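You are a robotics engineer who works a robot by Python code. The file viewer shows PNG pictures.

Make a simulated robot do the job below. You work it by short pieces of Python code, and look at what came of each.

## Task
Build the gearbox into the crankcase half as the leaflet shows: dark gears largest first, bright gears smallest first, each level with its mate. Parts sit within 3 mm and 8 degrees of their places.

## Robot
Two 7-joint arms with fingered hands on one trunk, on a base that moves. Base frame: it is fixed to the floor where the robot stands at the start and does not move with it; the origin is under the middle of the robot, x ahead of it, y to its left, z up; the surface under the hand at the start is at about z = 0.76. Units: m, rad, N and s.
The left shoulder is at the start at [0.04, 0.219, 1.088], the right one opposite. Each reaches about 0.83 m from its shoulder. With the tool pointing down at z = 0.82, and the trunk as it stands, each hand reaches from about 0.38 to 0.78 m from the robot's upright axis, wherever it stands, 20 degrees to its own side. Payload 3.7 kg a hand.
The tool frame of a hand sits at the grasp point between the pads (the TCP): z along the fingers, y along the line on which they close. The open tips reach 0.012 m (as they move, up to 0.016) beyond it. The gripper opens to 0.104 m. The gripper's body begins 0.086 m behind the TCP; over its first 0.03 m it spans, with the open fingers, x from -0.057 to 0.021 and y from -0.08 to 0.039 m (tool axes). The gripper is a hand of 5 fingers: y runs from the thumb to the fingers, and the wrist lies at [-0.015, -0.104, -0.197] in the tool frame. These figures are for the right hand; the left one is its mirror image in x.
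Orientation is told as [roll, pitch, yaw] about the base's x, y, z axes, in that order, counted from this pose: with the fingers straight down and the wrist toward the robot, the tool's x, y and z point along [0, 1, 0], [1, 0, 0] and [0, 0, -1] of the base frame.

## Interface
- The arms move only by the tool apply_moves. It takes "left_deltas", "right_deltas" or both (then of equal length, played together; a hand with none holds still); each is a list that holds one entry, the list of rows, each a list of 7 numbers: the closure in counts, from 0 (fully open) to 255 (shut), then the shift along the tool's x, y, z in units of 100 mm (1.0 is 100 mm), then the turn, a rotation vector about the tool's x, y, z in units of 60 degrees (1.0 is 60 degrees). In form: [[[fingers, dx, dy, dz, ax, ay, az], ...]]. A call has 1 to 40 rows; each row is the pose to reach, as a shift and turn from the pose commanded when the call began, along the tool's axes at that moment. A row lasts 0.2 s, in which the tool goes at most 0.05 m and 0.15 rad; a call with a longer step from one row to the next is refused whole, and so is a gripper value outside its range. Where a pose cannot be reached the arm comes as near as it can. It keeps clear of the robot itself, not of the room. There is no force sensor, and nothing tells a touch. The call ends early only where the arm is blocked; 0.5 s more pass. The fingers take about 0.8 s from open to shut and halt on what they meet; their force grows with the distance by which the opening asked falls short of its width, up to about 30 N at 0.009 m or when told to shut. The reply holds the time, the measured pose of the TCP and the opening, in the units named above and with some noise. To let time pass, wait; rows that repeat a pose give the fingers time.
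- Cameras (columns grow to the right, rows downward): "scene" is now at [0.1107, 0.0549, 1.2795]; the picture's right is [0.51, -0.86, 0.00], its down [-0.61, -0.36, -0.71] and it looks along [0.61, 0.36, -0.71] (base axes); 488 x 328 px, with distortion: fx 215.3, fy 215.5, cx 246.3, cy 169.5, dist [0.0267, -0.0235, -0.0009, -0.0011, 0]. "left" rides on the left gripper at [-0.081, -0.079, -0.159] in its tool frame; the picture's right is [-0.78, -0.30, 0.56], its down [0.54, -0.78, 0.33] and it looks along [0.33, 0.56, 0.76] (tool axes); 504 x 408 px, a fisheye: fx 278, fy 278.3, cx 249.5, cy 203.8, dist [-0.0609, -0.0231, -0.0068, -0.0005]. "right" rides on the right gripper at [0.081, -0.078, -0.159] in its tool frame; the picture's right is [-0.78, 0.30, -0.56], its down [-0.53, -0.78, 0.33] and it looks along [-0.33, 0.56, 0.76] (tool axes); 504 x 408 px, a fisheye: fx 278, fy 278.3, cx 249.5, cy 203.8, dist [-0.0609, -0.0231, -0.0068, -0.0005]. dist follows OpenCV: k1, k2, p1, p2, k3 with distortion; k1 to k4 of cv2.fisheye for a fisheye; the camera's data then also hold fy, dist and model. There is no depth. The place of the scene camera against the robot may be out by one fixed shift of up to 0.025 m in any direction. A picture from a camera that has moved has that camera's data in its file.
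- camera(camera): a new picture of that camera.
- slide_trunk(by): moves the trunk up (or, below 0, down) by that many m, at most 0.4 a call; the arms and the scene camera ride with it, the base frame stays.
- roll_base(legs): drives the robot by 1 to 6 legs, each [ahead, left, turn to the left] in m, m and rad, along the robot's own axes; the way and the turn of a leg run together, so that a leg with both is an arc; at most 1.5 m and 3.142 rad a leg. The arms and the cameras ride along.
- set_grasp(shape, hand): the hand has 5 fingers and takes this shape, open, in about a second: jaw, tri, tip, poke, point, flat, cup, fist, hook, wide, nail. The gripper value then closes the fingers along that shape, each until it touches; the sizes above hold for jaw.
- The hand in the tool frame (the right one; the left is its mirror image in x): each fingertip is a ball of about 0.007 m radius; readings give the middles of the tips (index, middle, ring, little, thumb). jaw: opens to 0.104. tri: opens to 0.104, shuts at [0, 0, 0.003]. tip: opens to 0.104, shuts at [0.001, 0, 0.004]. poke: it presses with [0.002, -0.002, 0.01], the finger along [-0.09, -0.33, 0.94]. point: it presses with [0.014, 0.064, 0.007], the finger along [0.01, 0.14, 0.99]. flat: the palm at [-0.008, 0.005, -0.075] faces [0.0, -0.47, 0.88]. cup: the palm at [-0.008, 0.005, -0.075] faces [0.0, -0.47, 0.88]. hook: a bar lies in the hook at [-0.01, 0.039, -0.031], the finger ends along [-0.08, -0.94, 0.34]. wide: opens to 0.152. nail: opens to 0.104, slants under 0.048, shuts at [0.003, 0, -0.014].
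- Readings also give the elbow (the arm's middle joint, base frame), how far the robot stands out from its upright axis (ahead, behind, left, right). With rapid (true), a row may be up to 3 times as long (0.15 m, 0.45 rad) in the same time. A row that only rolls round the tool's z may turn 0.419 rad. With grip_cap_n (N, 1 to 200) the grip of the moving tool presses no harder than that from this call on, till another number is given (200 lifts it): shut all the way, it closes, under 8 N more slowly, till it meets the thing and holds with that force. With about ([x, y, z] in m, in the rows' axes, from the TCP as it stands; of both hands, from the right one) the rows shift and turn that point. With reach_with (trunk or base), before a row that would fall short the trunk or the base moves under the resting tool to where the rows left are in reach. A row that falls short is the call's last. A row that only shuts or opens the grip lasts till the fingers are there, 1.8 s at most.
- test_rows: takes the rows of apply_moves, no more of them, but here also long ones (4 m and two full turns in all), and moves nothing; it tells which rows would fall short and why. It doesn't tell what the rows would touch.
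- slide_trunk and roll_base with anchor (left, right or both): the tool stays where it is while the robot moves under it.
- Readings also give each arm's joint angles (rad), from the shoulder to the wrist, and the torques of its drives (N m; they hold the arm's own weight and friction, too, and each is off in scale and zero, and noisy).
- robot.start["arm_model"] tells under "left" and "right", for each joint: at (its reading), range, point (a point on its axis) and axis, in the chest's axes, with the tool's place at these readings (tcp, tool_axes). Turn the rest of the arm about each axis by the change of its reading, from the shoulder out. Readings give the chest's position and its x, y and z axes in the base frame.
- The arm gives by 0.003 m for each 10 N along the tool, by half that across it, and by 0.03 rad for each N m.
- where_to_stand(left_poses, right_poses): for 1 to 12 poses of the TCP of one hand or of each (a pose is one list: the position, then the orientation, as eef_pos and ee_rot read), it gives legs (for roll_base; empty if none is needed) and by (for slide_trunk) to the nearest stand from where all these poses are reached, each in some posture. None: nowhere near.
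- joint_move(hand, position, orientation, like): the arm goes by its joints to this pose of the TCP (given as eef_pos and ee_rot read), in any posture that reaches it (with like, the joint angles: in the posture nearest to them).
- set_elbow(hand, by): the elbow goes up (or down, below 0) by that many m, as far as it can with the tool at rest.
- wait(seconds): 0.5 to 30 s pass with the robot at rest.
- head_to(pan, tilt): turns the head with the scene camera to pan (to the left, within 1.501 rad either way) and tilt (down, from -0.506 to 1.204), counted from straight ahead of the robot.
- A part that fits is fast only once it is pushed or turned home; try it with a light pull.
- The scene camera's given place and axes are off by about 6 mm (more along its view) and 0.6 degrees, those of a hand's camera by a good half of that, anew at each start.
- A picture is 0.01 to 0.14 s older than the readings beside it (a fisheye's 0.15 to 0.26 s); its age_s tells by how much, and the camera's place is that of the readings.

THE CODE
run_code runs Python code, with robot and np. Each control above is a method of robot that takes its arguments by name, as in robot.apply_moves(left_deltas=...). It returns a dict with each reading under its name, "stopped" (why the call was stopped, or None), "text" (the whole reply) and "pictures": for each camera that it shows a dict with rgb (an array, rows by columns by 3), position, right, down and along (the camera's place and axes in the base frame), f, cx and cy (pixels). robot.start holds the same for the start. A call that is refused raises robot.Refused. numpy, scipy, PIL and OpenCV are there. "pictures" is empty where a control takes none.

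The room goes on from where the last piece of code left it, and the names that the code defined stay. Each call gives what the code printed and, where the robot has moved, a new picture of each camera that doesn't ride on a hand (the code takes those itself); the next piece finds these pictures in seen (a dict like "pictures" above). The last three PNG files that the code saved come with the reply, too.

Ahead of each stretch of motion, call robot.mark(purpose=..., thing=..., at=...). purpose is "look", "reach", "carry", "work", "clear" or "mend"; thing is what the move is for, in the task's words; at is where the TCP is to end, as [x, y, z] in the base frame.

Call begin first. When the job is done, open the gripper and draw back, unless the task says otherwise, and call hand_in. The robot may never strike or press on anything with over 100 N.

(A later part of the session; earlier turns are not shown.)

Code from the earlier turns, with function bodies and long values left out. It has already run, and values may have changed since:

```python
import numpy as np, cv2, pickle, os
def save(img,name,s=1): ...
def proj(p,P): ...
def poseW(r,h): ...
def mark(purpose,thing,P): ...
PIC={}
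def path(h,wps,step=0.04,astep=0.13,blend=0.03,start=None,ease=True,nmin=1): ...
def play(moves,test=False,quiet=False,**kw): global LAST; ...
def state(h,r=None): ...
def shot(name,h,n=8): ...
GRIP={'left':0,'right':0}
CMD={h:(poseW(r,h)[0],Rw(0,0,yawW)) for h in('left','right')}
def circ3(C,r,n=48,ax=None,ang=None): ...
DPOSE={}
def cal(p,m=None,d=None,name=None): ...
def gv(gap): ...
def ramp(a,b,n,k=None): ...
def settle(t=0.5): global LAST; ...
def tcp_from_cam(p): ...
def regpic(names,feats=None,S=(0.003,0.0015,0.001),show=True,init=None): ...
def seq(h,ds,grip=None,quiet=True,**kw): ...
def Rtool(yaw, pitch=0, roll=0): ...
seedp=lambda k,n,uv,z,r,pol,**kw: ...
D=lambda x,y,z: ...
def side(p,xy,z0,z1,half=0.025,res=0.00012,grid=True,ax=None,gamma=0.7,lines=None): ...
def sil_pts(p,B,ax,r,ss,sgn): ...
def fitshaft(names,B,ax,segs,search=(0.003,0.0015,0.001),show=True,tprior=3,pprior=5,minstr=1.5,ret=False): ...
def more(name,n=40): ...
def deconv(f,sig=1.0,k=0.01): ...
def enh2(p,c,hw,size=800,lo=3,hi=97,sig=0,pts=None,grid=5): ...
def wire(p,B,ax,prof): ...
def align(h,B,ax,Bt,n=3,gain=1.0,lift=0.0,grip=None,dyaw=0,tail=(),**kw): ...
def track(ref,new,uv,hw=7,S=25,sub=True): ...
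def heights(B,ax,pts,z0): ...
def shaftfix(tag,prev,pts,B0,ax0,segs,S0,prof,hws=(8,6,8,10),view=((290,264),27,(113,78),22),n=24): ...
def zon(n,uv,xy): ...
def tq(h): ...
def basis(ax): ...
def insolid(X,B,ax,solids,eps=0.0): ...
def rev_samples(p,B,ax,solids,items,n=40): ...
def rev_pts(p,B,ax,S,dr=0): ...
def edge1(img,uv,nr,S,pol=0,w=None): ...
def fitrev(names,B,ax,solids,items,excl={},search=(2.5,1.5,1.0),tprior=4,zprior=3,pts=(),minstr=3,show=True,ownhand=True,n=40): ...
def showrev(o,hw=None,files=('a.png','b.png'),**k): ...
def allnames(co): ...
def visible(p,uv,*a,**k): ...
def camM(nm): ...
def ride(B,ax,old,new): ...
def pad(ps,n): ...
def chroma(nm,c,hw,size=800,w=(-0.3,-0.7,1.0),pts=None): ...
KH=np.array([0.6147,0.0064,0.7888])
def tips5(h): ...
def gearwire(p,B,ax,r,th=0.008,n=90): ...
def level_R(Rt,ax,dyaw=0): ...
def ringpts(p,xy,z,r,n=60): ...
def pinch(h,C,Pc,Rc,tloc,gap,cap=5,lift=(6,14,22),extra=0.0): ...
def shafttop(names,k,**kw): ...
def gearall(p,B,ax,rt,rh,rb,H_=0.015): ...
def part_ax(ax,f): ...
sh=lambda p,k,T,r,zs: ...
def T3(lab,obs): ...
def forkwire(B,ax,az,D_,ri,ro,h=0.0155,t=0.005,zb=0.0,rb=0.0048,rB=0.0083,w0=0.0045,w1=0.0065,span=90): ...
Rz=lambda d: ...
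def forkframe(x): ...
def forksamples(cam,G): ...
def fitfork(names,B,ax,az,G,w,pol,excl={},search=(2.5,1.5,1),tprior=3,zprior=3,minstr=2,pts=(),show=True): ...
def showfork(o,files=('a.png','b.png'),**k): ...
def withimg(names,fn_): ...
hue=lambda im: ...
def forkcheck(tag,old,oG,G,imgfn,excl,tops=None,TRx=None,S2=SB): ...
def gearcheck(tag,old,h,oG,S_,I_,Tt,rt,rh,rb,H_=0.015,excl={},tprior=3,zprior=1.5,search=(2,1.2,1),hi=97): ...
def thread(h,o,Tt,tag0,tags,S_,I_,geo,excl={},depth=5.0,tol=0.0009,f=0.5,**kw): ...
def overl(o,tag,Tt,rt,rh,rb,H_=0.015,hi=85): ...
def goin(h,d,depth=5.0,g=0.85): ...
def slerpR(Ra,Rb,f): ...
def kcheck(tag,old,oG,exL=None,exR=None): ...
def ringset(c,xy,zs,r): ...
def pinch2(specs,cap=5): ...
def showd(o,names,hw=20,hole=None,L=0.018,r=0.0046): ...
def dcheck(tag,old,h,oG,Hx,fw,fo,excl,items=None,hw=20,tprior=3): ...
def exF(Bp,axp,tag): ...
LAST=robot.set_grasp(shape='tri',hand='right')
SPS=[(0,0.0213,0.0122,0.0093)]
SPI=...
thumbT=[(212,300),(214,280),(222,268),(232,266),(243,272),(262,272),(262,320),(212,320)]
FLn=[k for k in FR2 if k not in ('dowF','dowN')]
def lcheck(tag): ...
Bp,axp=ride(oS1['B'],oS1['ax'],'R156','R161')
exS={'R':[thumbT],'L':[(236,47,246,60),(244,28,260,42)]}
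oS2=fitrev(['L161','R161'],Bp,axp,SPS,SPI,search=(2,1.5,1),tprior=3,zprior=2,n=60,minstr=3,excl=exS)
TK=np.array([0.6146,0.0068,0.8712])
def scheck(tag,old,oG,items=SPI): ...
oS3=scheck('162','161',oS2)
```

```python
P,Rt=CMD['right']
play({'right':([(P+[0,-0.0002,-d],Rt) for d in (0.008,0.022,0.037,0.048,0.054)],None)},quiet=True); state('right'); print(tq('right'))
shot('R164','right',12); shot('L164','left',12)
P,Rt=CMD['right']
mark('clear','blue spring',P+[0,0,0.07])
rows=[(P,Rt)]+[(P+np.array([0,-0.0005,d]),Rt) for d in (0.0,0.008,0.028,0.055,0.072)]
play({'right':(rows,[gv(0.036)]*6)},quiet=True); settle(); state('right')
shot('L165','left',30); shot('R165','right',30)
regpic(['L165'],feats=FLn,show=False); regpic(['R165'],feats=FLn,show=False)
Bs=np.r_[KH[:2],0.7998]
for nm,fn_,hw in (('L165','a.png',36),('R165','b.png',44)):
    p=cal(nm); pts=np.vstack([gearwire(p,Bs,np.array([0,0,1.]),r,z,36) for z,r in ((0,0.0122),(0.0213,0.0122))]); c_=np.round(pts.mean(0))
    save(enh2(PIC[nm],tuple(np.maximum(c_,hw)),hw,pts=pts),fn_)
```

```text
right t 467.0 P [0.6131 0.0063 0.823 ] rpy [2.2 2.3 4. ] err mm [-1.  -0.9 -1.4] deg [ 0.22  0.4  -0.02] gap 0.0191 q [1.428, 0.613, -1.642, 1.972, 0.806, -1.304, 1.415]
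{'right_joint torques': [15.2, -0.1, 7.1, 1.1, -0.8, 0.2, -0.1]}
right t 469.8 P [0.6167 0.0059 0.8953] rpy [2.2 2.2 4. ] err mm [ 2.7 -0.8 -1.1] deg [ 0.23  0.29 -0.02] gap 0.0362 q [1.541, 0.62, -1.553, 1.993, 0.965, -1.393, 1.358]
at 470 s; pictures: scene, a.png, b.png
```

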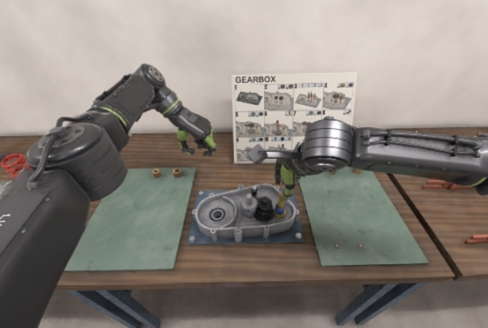

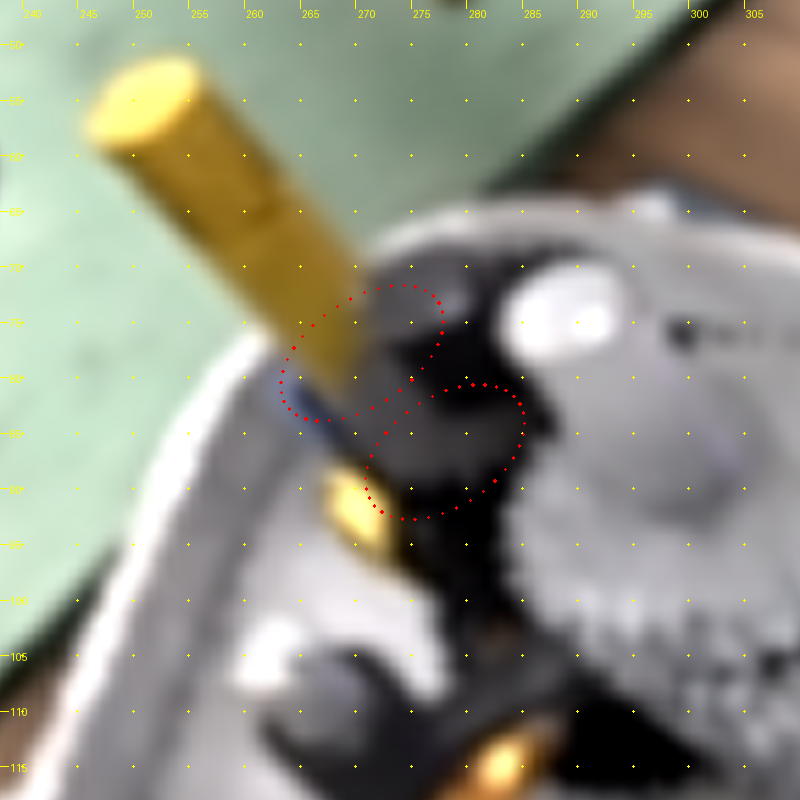

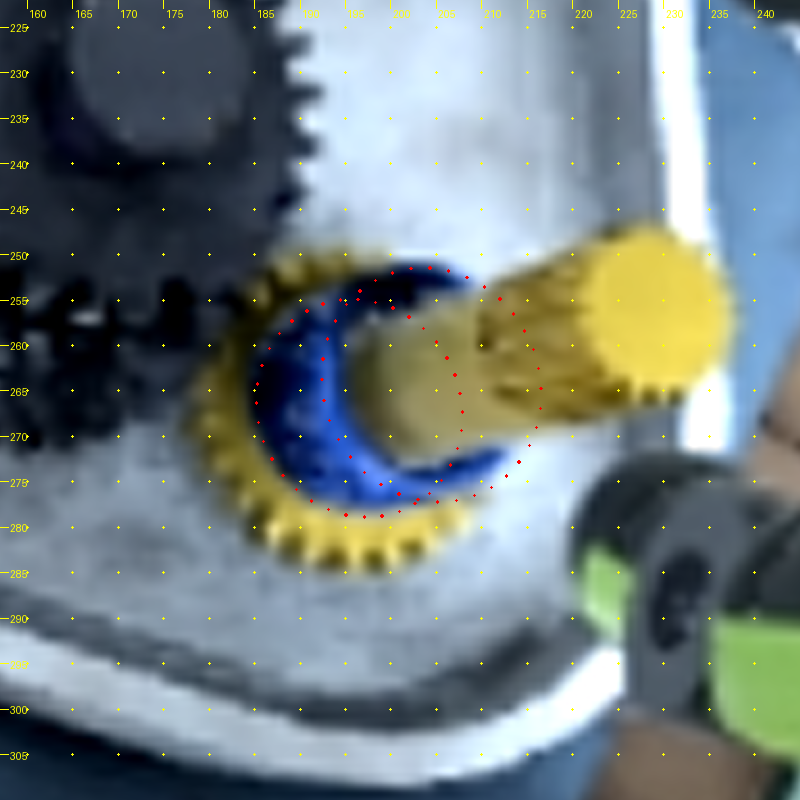

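```python
DMS=[(0,0.055,0.017,0),(0.055,0.065,0.0055,0)]
DMI=[('l',0.003,0.052,0.017,{}),('c',0.055,0.017,{'inner':1}),('c',0,0.017,{}),('c',0.065,0.0055,{'inner':1})]
oM=fitrev(['R142','R143','R70','R64','L165'],np.array([0.7955,-0.2,0.7885]),[0,0,1],DMS,DMI,search=(2.5,1.5,1),tprior=1,zprior=3,n=60,minstr=3)
ims=[]
for nm in ('R143','R70','L165'):
    p=cal(nm); pts=np.vstack([gearwire(p,oM['B'],oM['ax'],r,z,36) for z,r in ((0,0.017),(0.055,0.017),(0.055,0.0055),(0.065,0.0055))])
    ims.append(enh2(PIC[nm],tuple(np.round(pts.mean(0))),50 if nm[0]=='R' else 28,size=600,lo=0.5,hi=99.5,grid=10,pts=pts))
save(np.hstack(ims),'b.png')
Pq,Rq=tcp_from_cam(cal('R162'))
X_=T3('thumb joint',[('R162',(235,276.5)),('L162',(253.5,26))]); print(np.round((X_-Pq)@Rq*1e3,1))
a=enh2(PIC['L162'],(225,40),46,size=800,grid=10); b=enh2(PIC['R162'],(265,240),90,size=800,grid=10)
save(np.hstack([a,b]),'a.png')
```

```text
B [ 0.79508 -0.19887  0.7879 ] tilt deg [-0.02  0.03] sd mm [0.09 0.06 0.05] [0.11 0.07] {'R142': (61, 125), 'R143': (132, 201), 'R70': (103, 160), 'R64': (147, 200), 'L165': (135, 200)} dr [0.2, 0.1, 0.1, 0.0, -0.1, 0.0, -0.4, 0.6, 0.3, 1.3, 1.0, 0.4, -0.1, -0.1, -0.5, 0.4, -0.1, 0.2, -0.1, 0.1]
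thumb joint [0.5865 0.0141 0.906 ] [[-0.0, 0.0], [-0.0, 0.0]]
[  8.8 -27.3 -14.7]
at 470 s; pictures: b.png, a.png
```

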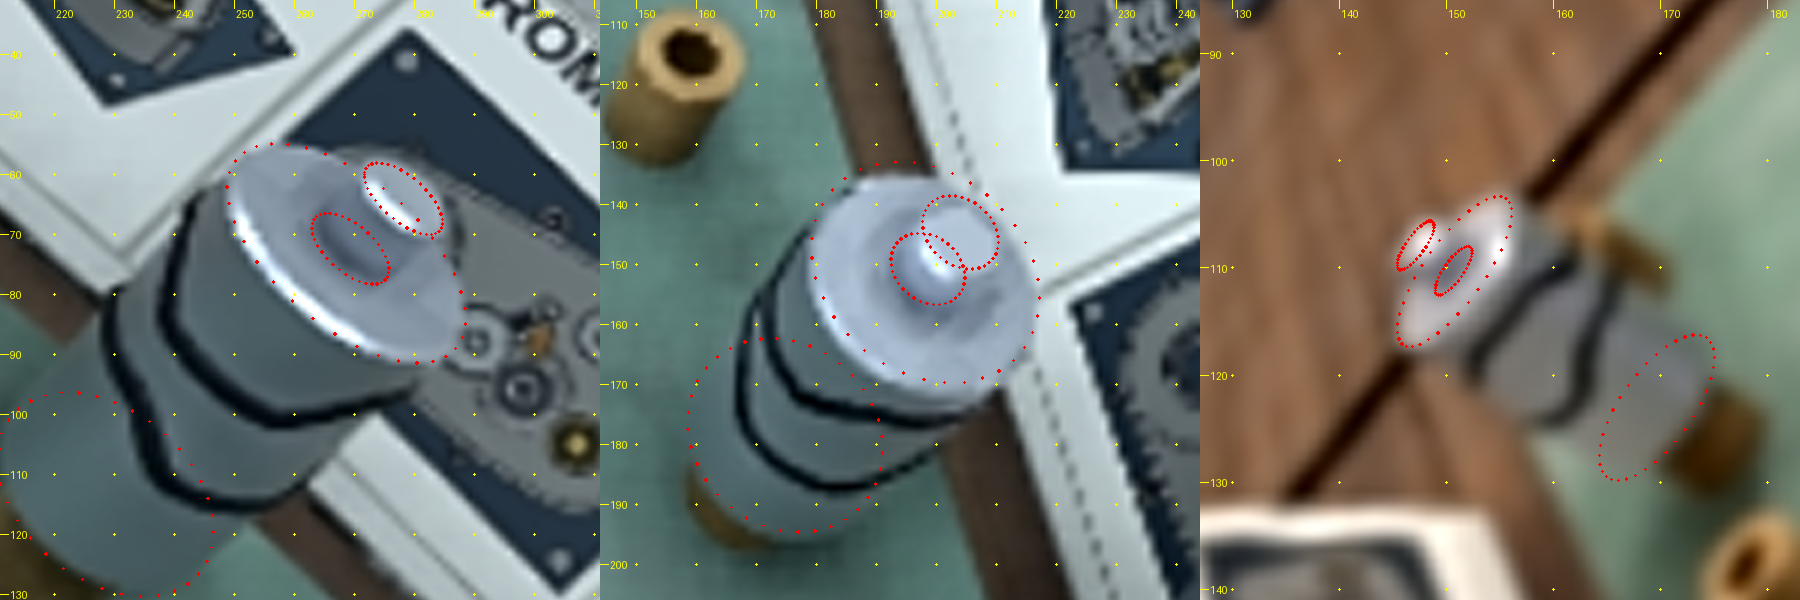

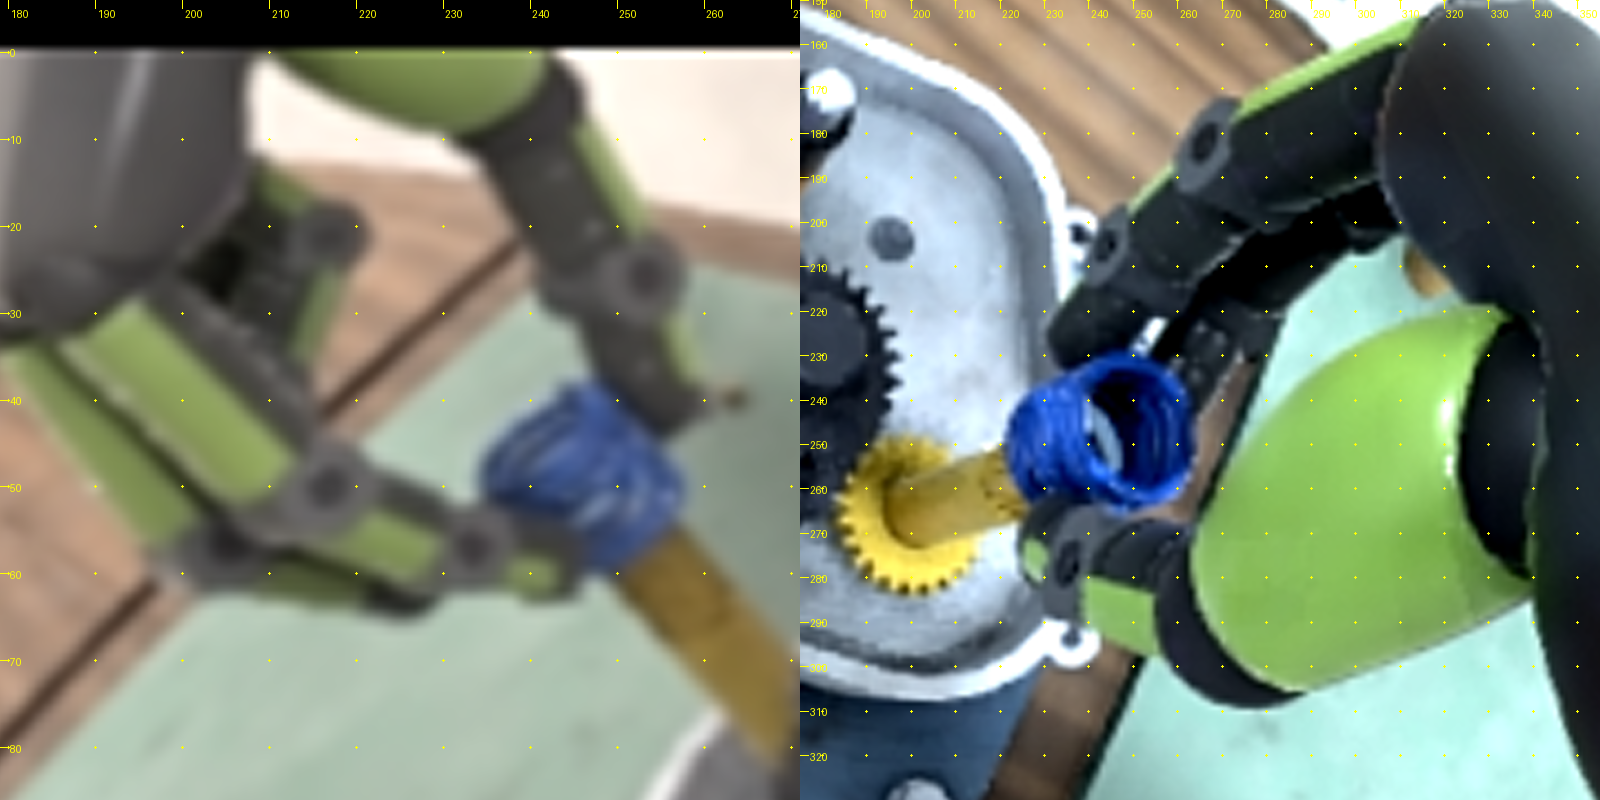

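```python
CM=np.array([0.7951,-0.1993,0.843]); DH=np.array([0.6725,0.0415,0.7888])
for yw in (10,30,50):
    Rt=Rtool(yw,0); print('== yaw',yw)
    play({'right':([(np.array([0.72,-0.12,0.90]),Rt),(np.r_[CM[:2],0.875],Rt),(np.r_[CM[:2],0.835],Rt),(np.r_[CM[:2],0.875],Rt),(np.r_[DH[:2],0.885],Rtool(50)),(np.r_[DH[:2],0.835],Rtool(50))],None)},test=True)
print(LAST['text'][:1500])
```

```text
== yaw 10
every row is in reach
right fingertips at the last pose, as now bent (base frame): [[0.591, 0.345, 0.83], [0.608, 0.341, 0.83], [0.616, 0.306, 0.89], [0.626, 0.302, 0.896], [0.586, 0.294, 0.831]]
== yaw 30
every row is in reach
right fingertips at the last pose, as now bent (base frame): [[0.591, 0.345, 0.83], [0.608, 0.341, 0.83], [0.616, 0.306, 0.89], [0.626, 0.302, 0.896], [0.586, 0.294, 0.831]]
== yaw 50
every row is in reach
right fingertips at the last pose, as now bent (base frame): [[0.591, 0.345, 0.83], [0.608, 0.341, 0.83], [0.616, 0.306, 0.89], [0.626, 0.302, 0.896], [0.586, 0.294, 0.831]]
time_s: 469.8
left_eef_pos: [0.5816, 0.524, 0.8914]
left_ee_rot: [-0.002, 0.001, -1.372]
left_finger_gap: 0.0246
left_shape: nail
left_fingertips: [[-0.0017, 0.0195, -0.014], [0.008, -0.0037, -0.0478], [0.0247, -0.0067, -0.0555], [0.0377, -0.0082, -0.062], [-0.0026, -0.0201, -0.015]]
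left_joint angles: [1.546, 0.143, -1.499, 0.19, 2.136, -1.669, -1.721]
left_joint torques: [18.53, 0.52, 1.89, 0.54, 0.86, -0.08, -0.11]
left_elbow: [0.3108, 0.5017, 1.0928]
right_eef_pos: [0.5574, 0.264, 0.8953]
right_ee_rot: [0.039, 0.039, 0.503]
right_finger_gap: 0.0362
right_shape: tri
right_fingertips: [[0.0091, 0.0247, 0.0042], [-0.0077, 0.0249, 0.0042], [-0.0246, -0.0063, -0.0556], [-0.0358, -0.0079, -0.0617], [-0.0002, -0.0267, 0.0032]]
right_joint angles: [1.541, 0.62, -1.553, 1.993, 0.965, -1.393, 1.358]
right_joint torques: [14.66, -0.41, 6.72, 0.23, -0.73, 0.19, -0.06]
right_elbow: [0.5277, -0.0917, 1.0952]
trunk travel left (down, up): [-0.339, 0.132]
robot x, y, heading: [0.0844, 0.1313, 0.424]
stands out: [0.695, 0.379, 0.311, 0.448]
chest position: [0.087, 0.1333, 1.1018]
chest axes: [[0.9116, 0.4111, -0.003], [-0.4111, 0.9116, 0.0002], [0.0028, 0.0011, 1.0]]
head pan, tilt: [0.0, 0.75]
at 470 s; pictures: scene
```

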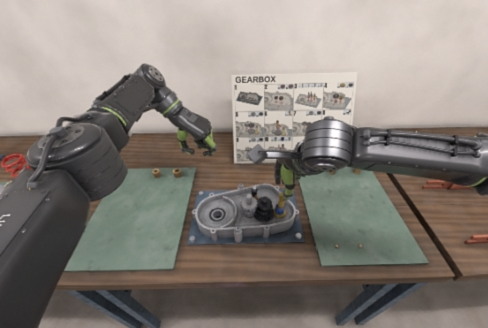

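```python
Rt=Rtool(40,0); tlM=np.array([0.0,0.5,-6.5]); PgM=CM-Rt@(tlM*1e-3); Ph=np.r_[PgM[:2],0.866]
P0,R0=CMD['right']
psR=path('right',[(np.array([0.66,-0.045,0.903]),slerpR(R0,Rt,0.3)),(np.r_[Ph[:2]+[-0.012,0.012],0.895],Rt),(Ph,Rt)])
gR=ramp(GRIP['right'],gv(0.054),len(psR),6); print(len(psR))
mark('reach','shift drum',PgM)
play({'right':(psR,gR)},quiet=True); settle(); state('right'); state('left')
shot('R166','right',30); DPOSE['R166']=np.zeros(6); PcR,RcR=poseW(LAST,'right'); shot('L166','left',30); regpic(['L166'],feats=FLn,show=False)
thumbM=[(205,320),(205,285),(215,275),(240,272),(262,278),(262,320)]
oM1=fitrev(['R166'],np.r_[CM[:2],0.788],[0,0,1],DMS,DMI,search=(3,2,1,1),tprior=0.2,zprior=0.2,n=60,minstr=3,excl={'R':[thumbM]})
p=cal('R166'); pts=np.vstack([gearwire(p,oM1['B'],oM1['ax'],r,z,36) for z,r in ((0,0.017),(0.055,0.017),(0.055,0.0055),(0.065,0.0055))])
save(enh2(PIC['R166'],tuple(np.round(pts.mean(0))),64,pts=pts),'a.png')
```

```text
10
right t 473.3 P [ 0.7943 -0.2006  0.8663] rpy [-0.1  0.2 40.1] err mm [-0.4 -1.   0.3] deg [-0.19  0.14  0.12] gap 0.0532 q [1.4, 0.648, -1.332, 0.86, 1.726, -1.033, -0.609]
left t 473.3 P [0.7507 0.2289 0.8923] rpy [  -0.1    0.1 -103.4] err mm [ 3.  -2.8  0.9] deg [0. 0. 0.] gap 0.0246 q [1.539, 0.115, -1.501, 0.134, 2.135, -1.676, -1.751]
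B [ 0.79446 -0.19857  0.788  ] tilt deg [-0.01  0.07] sd mm [0.2  0.09 0.2 ] [0.16 0.1 ] {'R166': (119, 175)} dr [-0.3, 0.3, -0.2, -0.6]
at 473 s; pictures: scene, a.png
```

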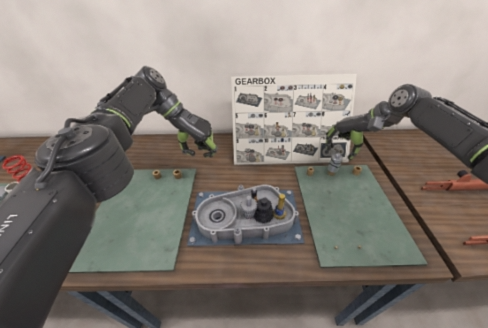

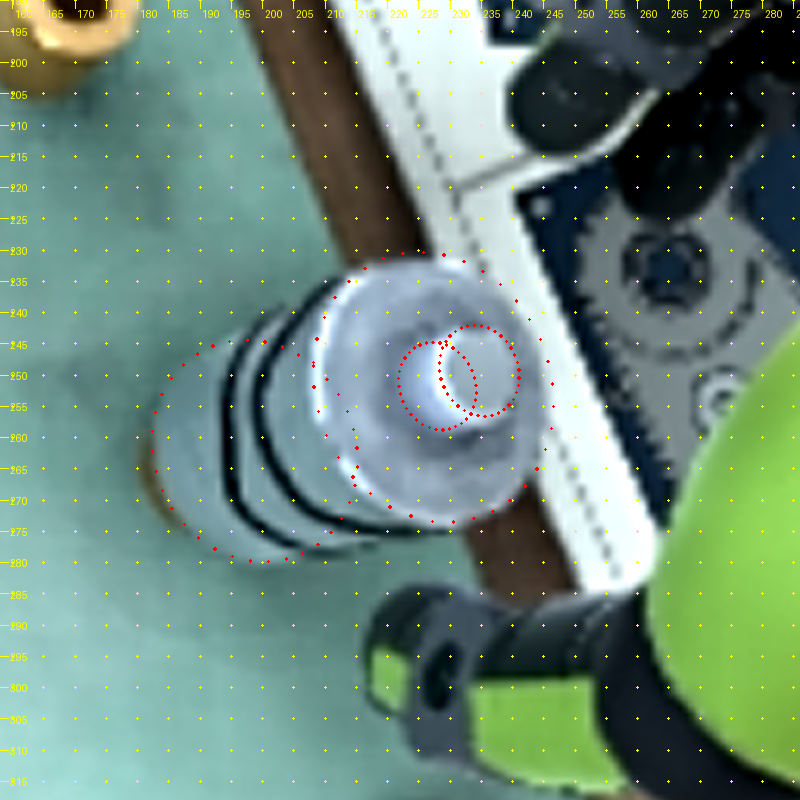

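```python
XM=oM1['B']+[0,0,0.055]; tlM=np.array([-0.3,1.0,-8.5])
P,Rt=CMD['right']; Gf=XM-RcR@(tlM*1e-3)+(P-PcR)*[0.7,0.7,0.5]; print(np.round((Gf-P)*1e3,1))
rows=[(Gf+[0,0,d],Rt) for d in (0.021,0.009,0.002,0,0)]
play({'right':(rows,[gv(0.054),gv(0.054),gv(0.05),gv(0.046),255])},quiet=True,grip_cap_n=15); state('right'); print(tq('right'))
mark('carry','shift drum',[DH[0],DH[1],0.836])
seq('right',[[0,0,4],[0,0,11],[0,0,20],[0,0,30],[0,0,36]]); print(tq('right'))
shot('R167','right',30); DPOSE['R167']=np.zeros(6); PR1,RR1=poseW(LAST,'right'); shot('L167','left',50); regpic(['L167'],feats=FLn,show=False)
Bp=PR1+RR1@np.array([-0.3,1.0,46.5])*1e-3
for nm,fn_,hw in (('L167','a.png',34),('R167','b.png',64)):
    p=cal(nm); pts=np.vstack([gearwire(p,Bp,np.array([0,0,1.]),r,z,36) for z,r in ((0,0.017),(0.055,0.017),(0.055,0.0055),(0.065,0.0055))])
    save(enh2(PIC[nm],tuple(np.round(proj(p,Bp+[0,0,0.02])[0])),hw,pts=pts),fn_)
```

```text
[ -1.    1.3 -31.6]
right t 475.7 P [ 0.7936 -0.2008  0.8341] rpy [ 0.1  0.2 40.1] err mm [-0.2 -2.4 -0.3] deg [-0.1   0.21  0.12] gap 0.0267 q [1.339, 0.637, -1.318, 0.843, 1.723, -0.986, -0.642]
{'right_joint torques': [17.8, 2.6, 5.2, 1.4, 0.2, 0.4, -0.1]}
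right t 477.6 P [ 0.7929 -0.1986  0.871 ] rpy [ 0.1  0.2 40.1] err mm [-0.8 -0.3  0.6] deg [-0.1   0.21  0.12] gap 0.0252 q [1.396, 0.656, -1.306, 0.883, 1.702, -1.047, -0.59]
{'right_joint torques': [19.9, 0.9, 6.5, 1.9, 0.4, 0.8, -0.1]}
at 478 s; pictures: scene, a.png, b.png
```

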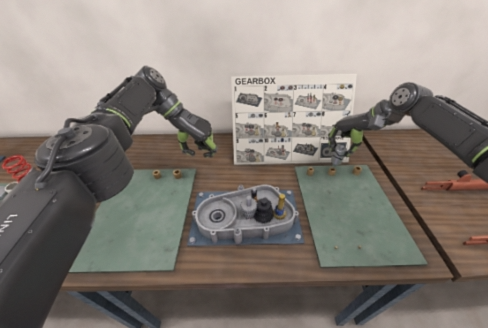

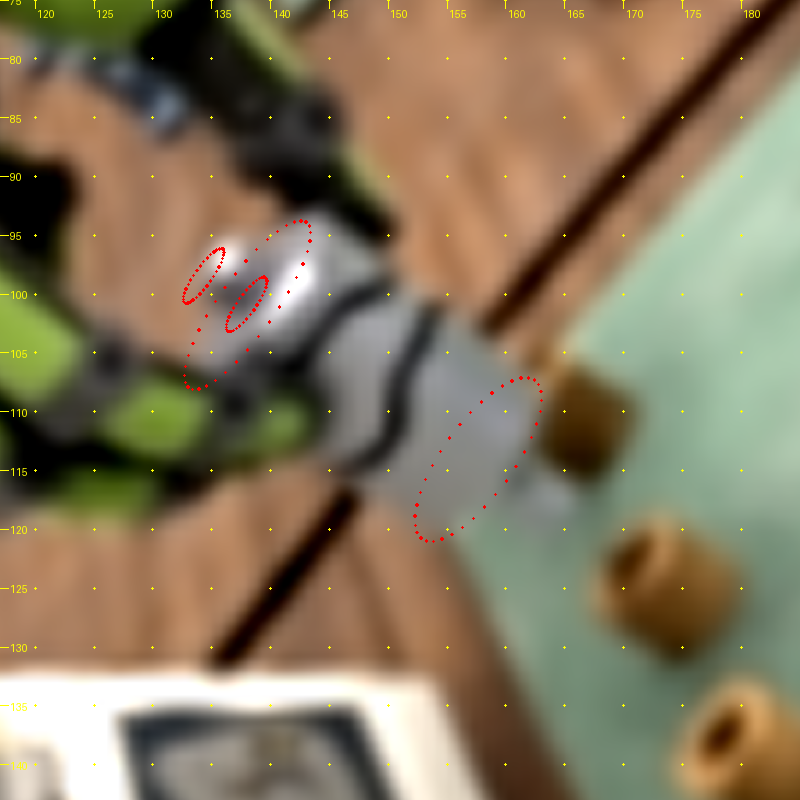

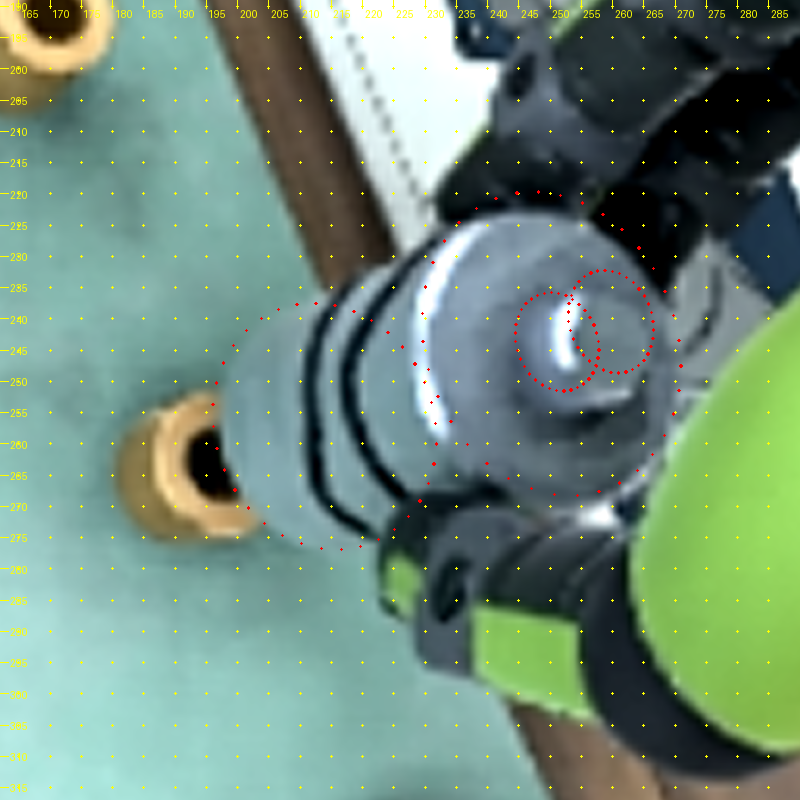

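```python
more('R167',40)
HB=0.054
DMS=[(0,HB,0.017,0),(HB,HB+0.010,0.0058,0),(-0.016,0,0.0055,0)]
DMI=[('l',0.003,HB-0.003,0.017,{}),('c',HB,0.017,{'inner':1}),('c',0,0.017,{}),('c',HB+0.010,0.0056,{'inner':1})]
thumbM=[(221,300),(221,274),(228,267),(243,265),(262,268),(262,320)]
exM={'R':[thumbM,(263,245,300,300)],'L':[(125,104,146,118),(138,85,153,98)]}
a0=np.array([-0.03,-0.03,1]); 
oM2=fitrev(['L167','R167'],Bp+[0.0005,-0.0005,0],a0,DMS,DMI,search=(3,2,1,1),tprior=4,zprior=2,n=60,minstr=2.5,excl=exM)
locM=(oM2['B']-PR1)@RR1; print(locM*1e3)
def showm(o,names,hws=(34,64),extra=None,JL=0.016):
    for nm,fn_,hw in zip(names,('a.png','b.png'),hws):
        p=cal(nm); pts=np.vstack([gearwire(p,o['B'],o['ax'],r,z,36) for z,r in ((0,0.017),(HB,0.017),(HB+0.01,0.0056))]+[gearwire(p,o['B'],o['ax'],0.0055,-JL,16)]+([proj(p,extra)] if extra is not None else []))
        save(enh2(PIC[nm],tuple(np.round(proj(p,o['B']+[0,0,0.018])[0])),hw,pts=pts),fn_)
showm(oM2,['L167','R167'],hws=(26,56))
```

```text
B [ 0.7938  -0.19908  0.82468] tilt deg [-1.64 -0.97] sd mm [0.18 0.13 0.15] [0.2  0.13] {'L167': (77, 121), 'R167': (106, 138)} dr [0.3, 0.1, 0.2, 0.2, 0.4, 0.1, -0.4, 0.4]
[-0.9730099   0.55343517 46.31683252]
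at 478 s; pictures: a.png, b.png
```

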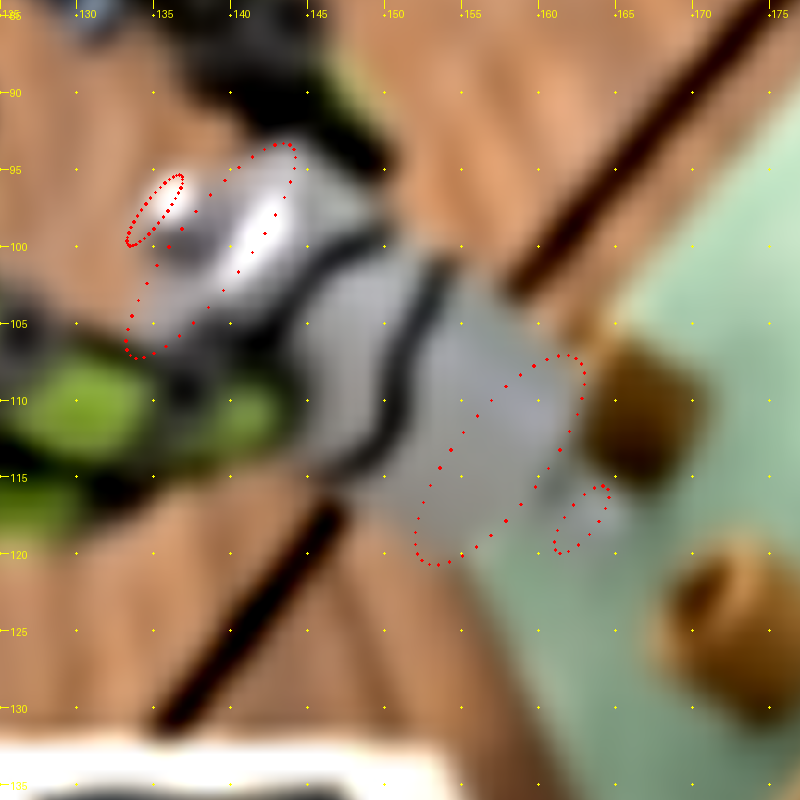

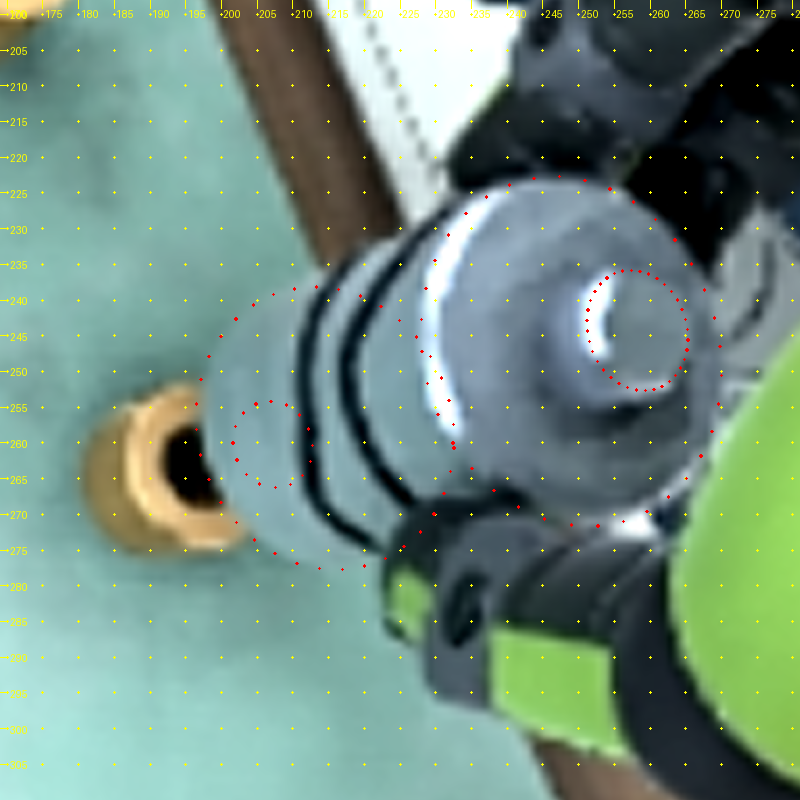

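```python
JL=0.0195; DH=np.array([0.6725,0.0415,0.7893])
Rt=level_R(CMD['right'][1],oM2['ax'],dyaw=10)
Bt=DH+[0,0,JL+0.008]; Pt=Bt-Rt@locM; print(Pt)
P0,R0=CMD['right']
psR=path('right',[(np.array([0.78,-0.172,0.897]),slerpR(R0,Rt,0.15)),(np.array([0.686,0.016,0.899]),Rt),(Pt+[0.001,-0.001,0.022],Rt),(Pt,Rt)],step=0.032,blend=0.02)
print(len(psR),[np.round(q[0],3).tolist() for q in psR[-6:]])
play({'right':(psR,None)},quiet=True); settle(); state('right'); print(tq('right'))
FDm=[k for k in FLn if k!='drumH']
def mcheck(tag,old,oG,tprior=2):
    shot('L'+tag,'left',40); shot('R'+tag,'right',40)
    regpic(['L'+tag],feats=FDm,show=False); regpic(['R'+tag],feats=FDm,show=False)
    Bp,axp=ride(oG['B'],oG['ax'],'R'+old,'R'+tag); print('ride tip',np.round((Bp-axp*JL-DH)*1e3,2),np.round(np.degrees(axp[:2]),2))
    c=proj(cal('L'+tag),Bp+axp*0.044+np.array([0.012,0.018,0]))[0]
    ex={'R':exM['R'],'L':[(c[0]-14,c[1]-14,c[0]+8,c[1]+8)]}
    o=fitrev(['L'+tag,'R'+tag],Bp,axp,DMS,DMI+[('l',-0.018,-0.008,0.0055,{'pics':'L'})],search=(2,1.5,1),tprior=tprior,zprior=1.5,n=60,minstr=2.5,excl=ex)
    print('fit tip',np.round((o['B']-o['ax']*JL-DH)*1e3,2))
    showm(o,['L'+tag,'R'+tag],hws=(38,60),extra=circ3(DH,0.0058,24),JL=JL); o['ride']=(Bp,axp)
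    return o
DMS=[(0,HB,0.017,0),(HB,HB+0.010,0.0058,0),(-JL,0,0.0055,0)]
oM3=mcheck('168','167',oM2)
```

```text
[0.67257039 0.04270188 0.86311471]
12 [[0.712, -0.036, 0.898], [0.699, -0.009, 0.899], [0.686, 0.017, 0.896], [0.676, 0.037, 0.883], [0.673, 0.042, 0.87], [0.673, 0.043, 0.863]]
right t 481.5 P [0.6734 0.0419 0.8637] rpy [ 0.5  2.2 49.9] err mm [ 0.8 -0.8  0.6] deg [-0.1   0.35 -0.16] gap 0.0246 q [1.408, 0.532, -1.477, 1.566, 1.337, -0.977, 0.178]
{'right_joint torques': [18.4, -0.2, 8.2, 1.2, -0.1, 1.0, -0.1]}
ride tip [0.04 0.76 7.92] [ 0.05 -0.04]
B [0.67216 0.04149 0.81756] tilt deg [-0.09  0.89] sd mm [0.14 0.14 0.09] [0.16 0.14] {'L168': (94, 138), 'R168': (100, 139)} dr [-0.4, -0.2, -0.2, 0.0, -0.1, -0.2, -0.0, 0.2, 0.4, 0.0]
fit tip [-0.31 -0.31  8.76]
at 482 s; pictures: scene, a.png, b.png
```

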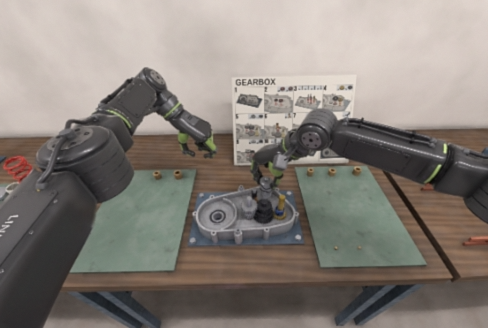

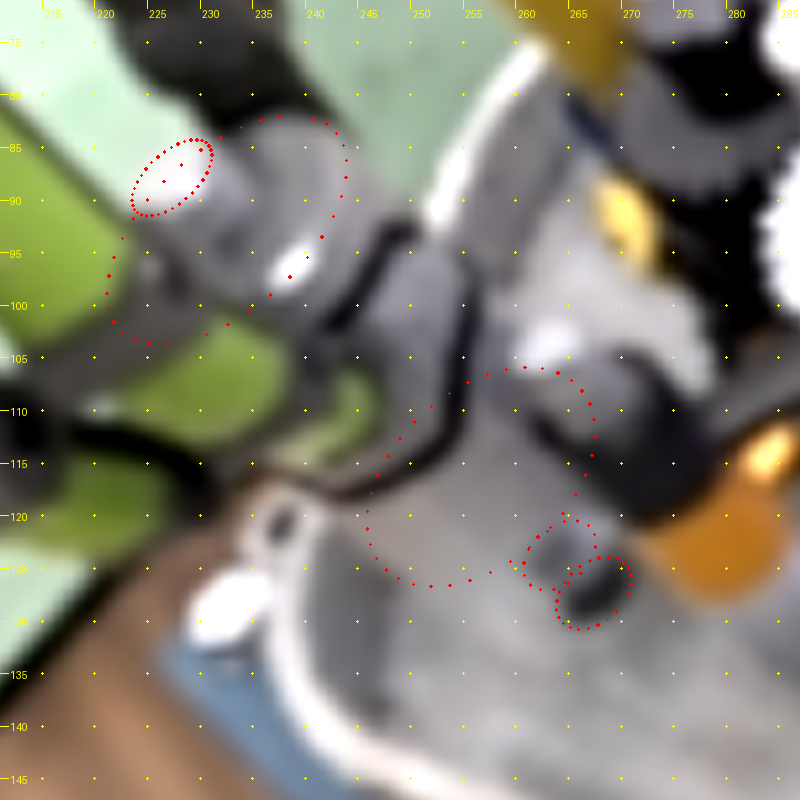

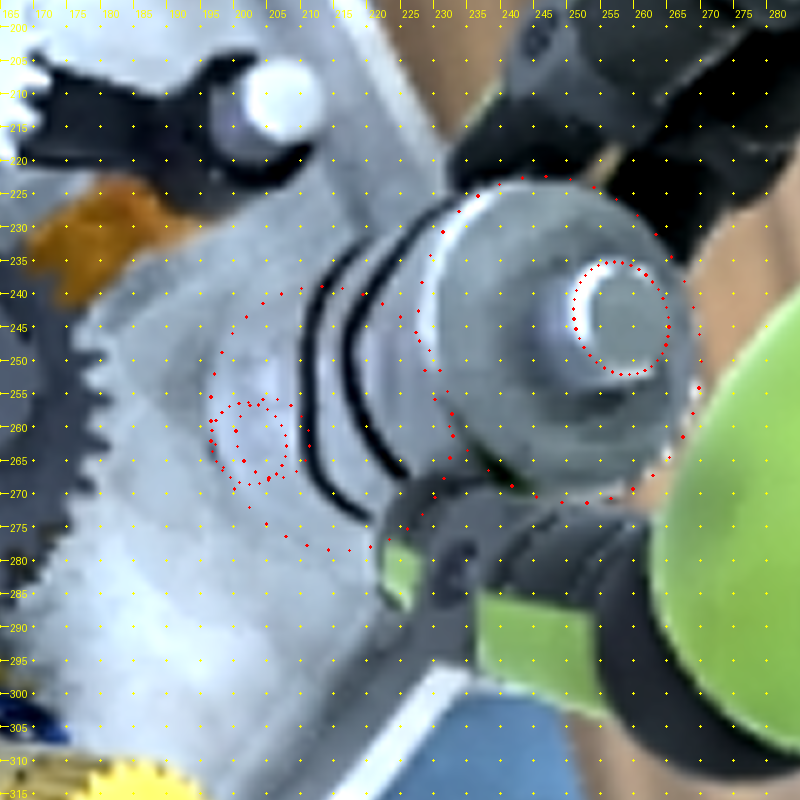

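```python
for uv in ((214,250),(221,268),(220,234),(252,243)): print(uv,track('R167','R168',uv,hw=5,S=4))
oM3b=dict(B=(oM3['B']+oM3['ride'][0])/2,ax=(oM3['ax']+oM3['ride'][1])/2)
seq('right',[[0.1,-0.2,-3.5],[0.1,-0.2,-6.0]])
oM4=mcheck('169','168',oM3b)
```

```text
(214, 250) (array([213.60286194, 248.23385595]), 0.87)
(221, 268) (array([220.79829666, 268.06440763]), 0.96)
(220, 234) (array([220.96834604, 231.93532535]), 0.57)
(252, 243) (array([251.9259798 , 242.68090981]), 0.94)
right t 482.9 P [0.6721 0.0429 0.8562] rpy [ 0.5  2.2 49.9] err mm [-0.6  0.4 -0.9] deg [-0.1   0.35 -0.16] gap 0.0246 q [1.412, 0.532, -1.501, 1.564, 1.337, -0.956, 0.183]
ride tip [-0.76  0.81  1.93] [0.   0.41]
B [0.67143 0.04306 0.81092] tilt deg [0.1  0.03] sd mm [0.13 0.13 0.11] [0.15 0.13] {'L169': (79, 134), 'R169': (113, 142)} dr [0.0, -0.0, -0.0, 0.5, -0.1, -0.2, -0.1, -0.0, 0.4, 0.0]
fit tip [-1.1   1.55  2.12]
at 483 s; pictures: scene, a.png, b.png
```

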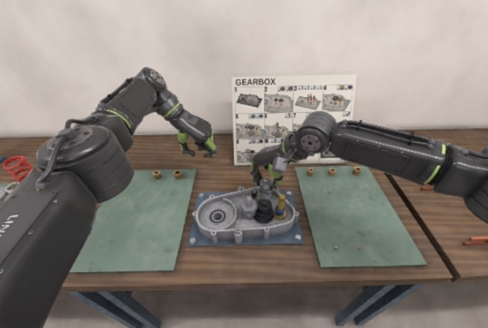

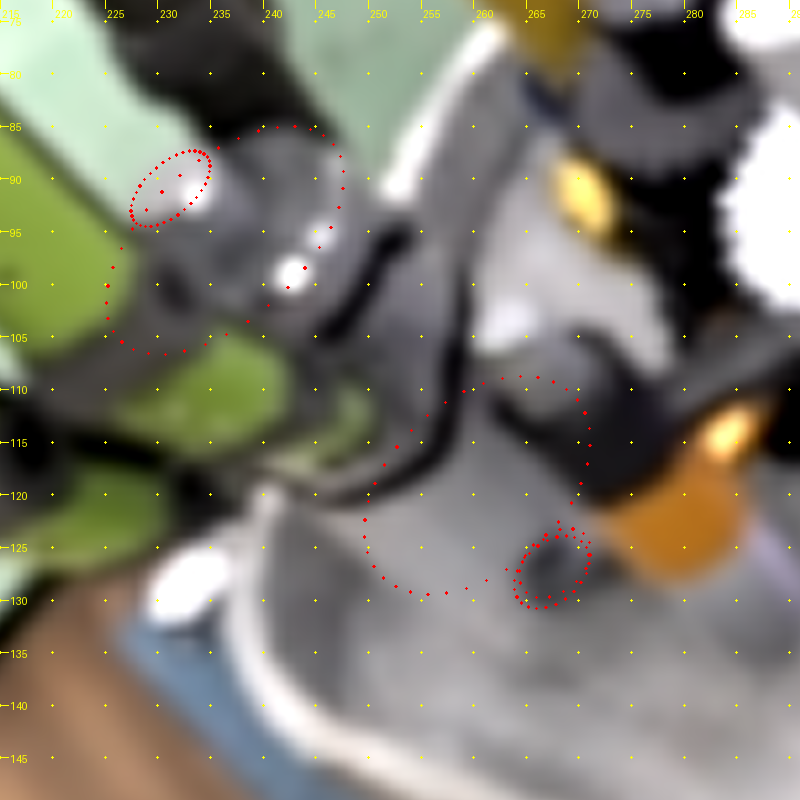

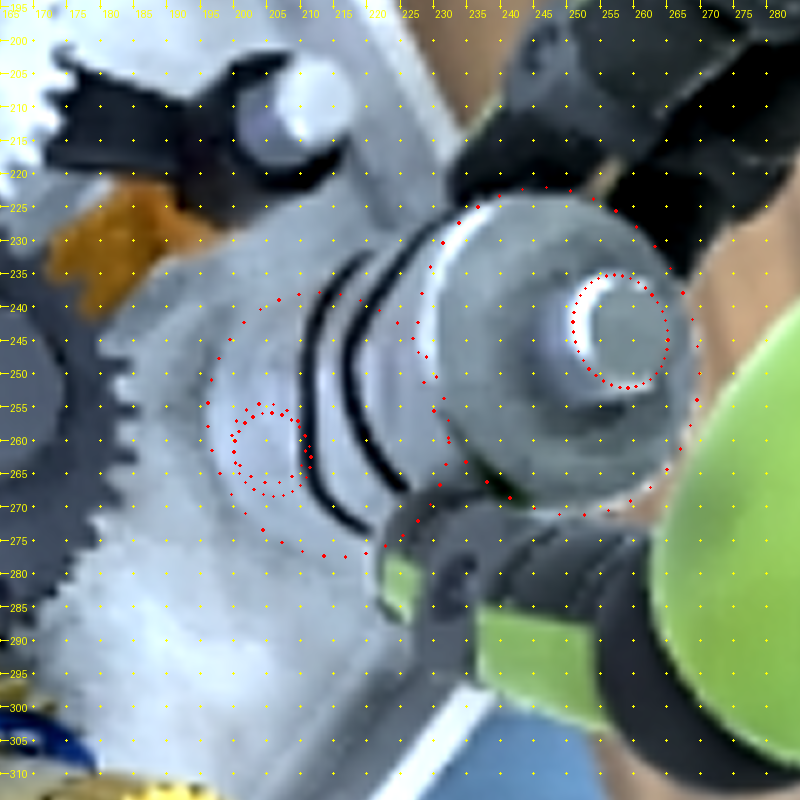

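```python
goin('right',np.array([-0.9,1.25,2.0]),depth=4.0,g=0.85)
oM4b=dict(B=(oM4['B']+oM4['ride'][0])/2,ax=(oM4['ax']+oM4['ride'][1])/2)
oM5=mcheck('170','169',oM4b)
for uv in ((221,268),(252,243)): print(uv,track('R169','R170',uv,hw=5,S=6))
```

```text
{'right_joint torques': [18.4, 0.6, 8.0, 1.4, -0.2, 0.9, -0.1]}
right t 484.5 P [0.6722 0.0408 0.8499] rpy [ 0.5  2.2 49.9] err mm [-1.2 -0.6 -1.2] deg [-0.1   0.35 -0.16] gap 0.0247 q [1.4, 0.534, -1.504, 1.56, 1.328, -0.944, 0.178]
{'right_joint torques': [17.8, -0.1, 8.0, 1.5, -0.1, 0.8, -0.1]}
ride tip [-0.4  -0.43 -4.68] [0.08 0.31]
B [0.67187 0.04151 0.80434] tilt deg [ 0.26 -0.1 ] sd mm [0.14 0.13 0.09] [0.15 0.13] {'L170': (99, 135), 'R170': (106, 138)} dr [0.5, -0.2, -0.3, 0.3, 0.2, 0.0, -0.1, -0.3, 0.4, 0.0]
fit tip [-0.72  0.04 -4.46]
(221, 268) (array([221.14422219, 267.93986192]), 0.98)
(252, 243) (array([252.20039862, 243.38208699]), 0.96)
at 485 s; pictures: scene, a.png, b.png
```

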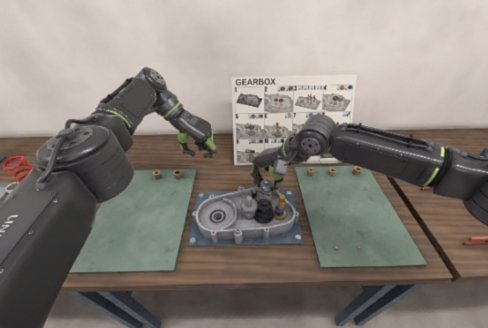

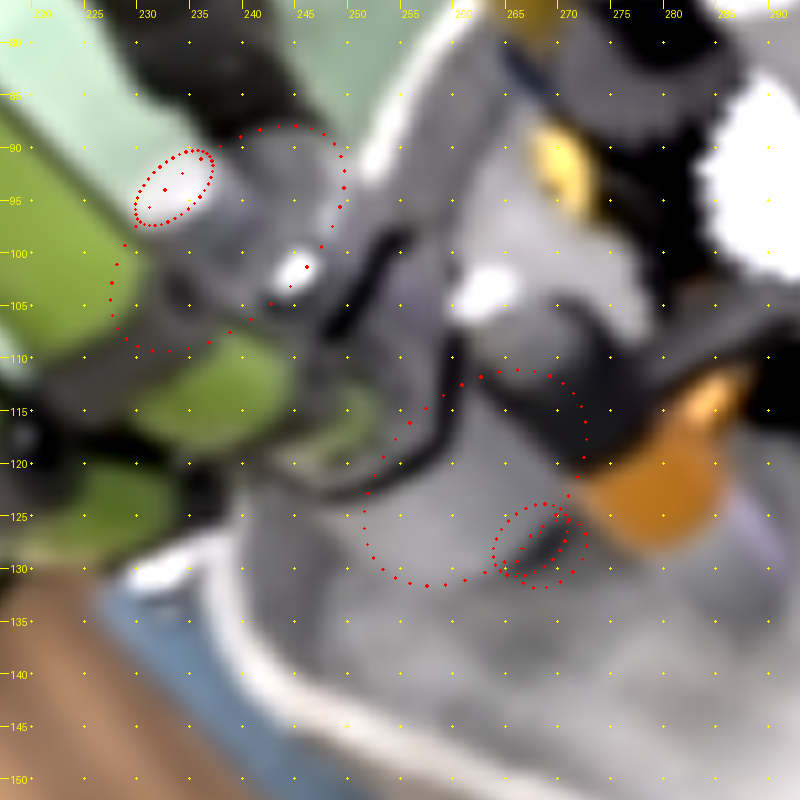

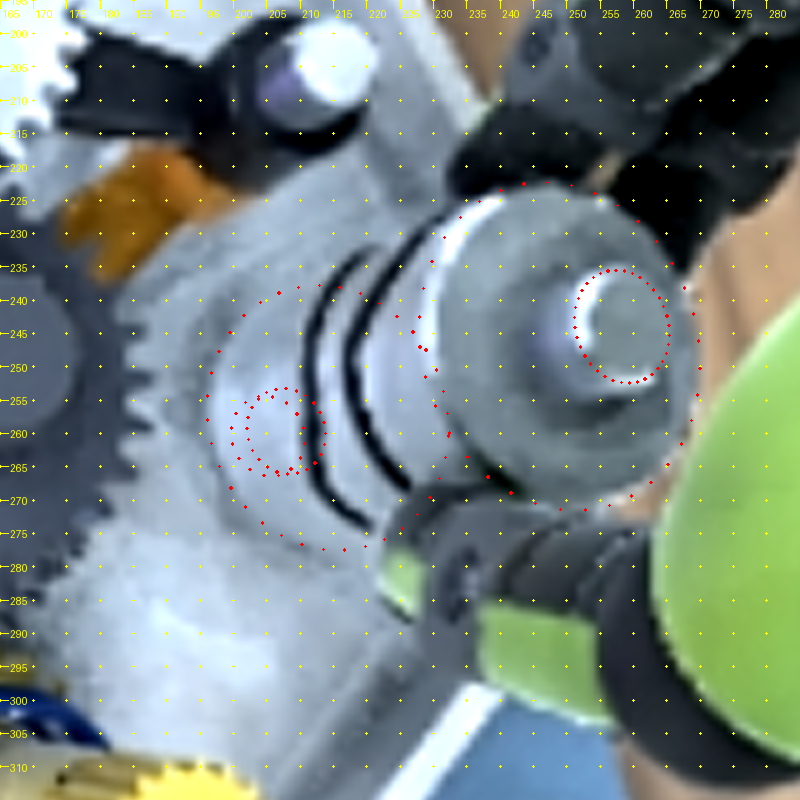

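```python
seq('right',[[0.3,0.1,-3.5],[0.4,0.2,-8],[0.4,0.2,-12]]); print(tq('right'))
oM5b=dict(B=(oM5['B']+oM5['ride'][0])/2,ax=(oM5['ax']+oM5['ride'][1])/2)
oM6=mcheck('171','170',oM5b)
for uv in ((221,268),(252,243),(214,245)): print(uv,track('R170','R171',uv,hw=5,S=8))
```

```text
right t 486.1 P [0.674  0.0409 0.8388] rpy [ 0.5  2.2 49.9] err mm [ 0.2 -0.7 -0.3] deg [-0.1   0.35 -0.16] gap 0.0247 q [1.379, 0.534, -1.51, 1.553, 1.312, -0.925, 0.173]
{'right_joint torques': [17.6, 1.2, 8.1, 1.2, -0.1, 0.6, -0.1]}
ride tip [ -0.38  -0.58 -16.14] [-0.   -0.02]
B [0.67264 0.04152 0.79341] tilt deg [-0.99 -0.88] sd mm [0.2  0.09 0.12] [0.2 0.1] {'L171': (45, 102), 'R171': (116, 144)} dr [0.3, -0.3, -0.3, 0.4, -0.2, 0.3, -0.2, -0.0, 0.4, 0.0]
fit tip [  0.48   0.32 -15.38]
(221, 268) (array([221.06072385, 267.92551155]), 0.99)
(252, 243) (array([251.96146403, 243.14143641]), 0.94)
(214, 245) (array([214.02002979, 245.15752415]), 0.99)
at 486 s; pictures: scene, a.png, b.png
```

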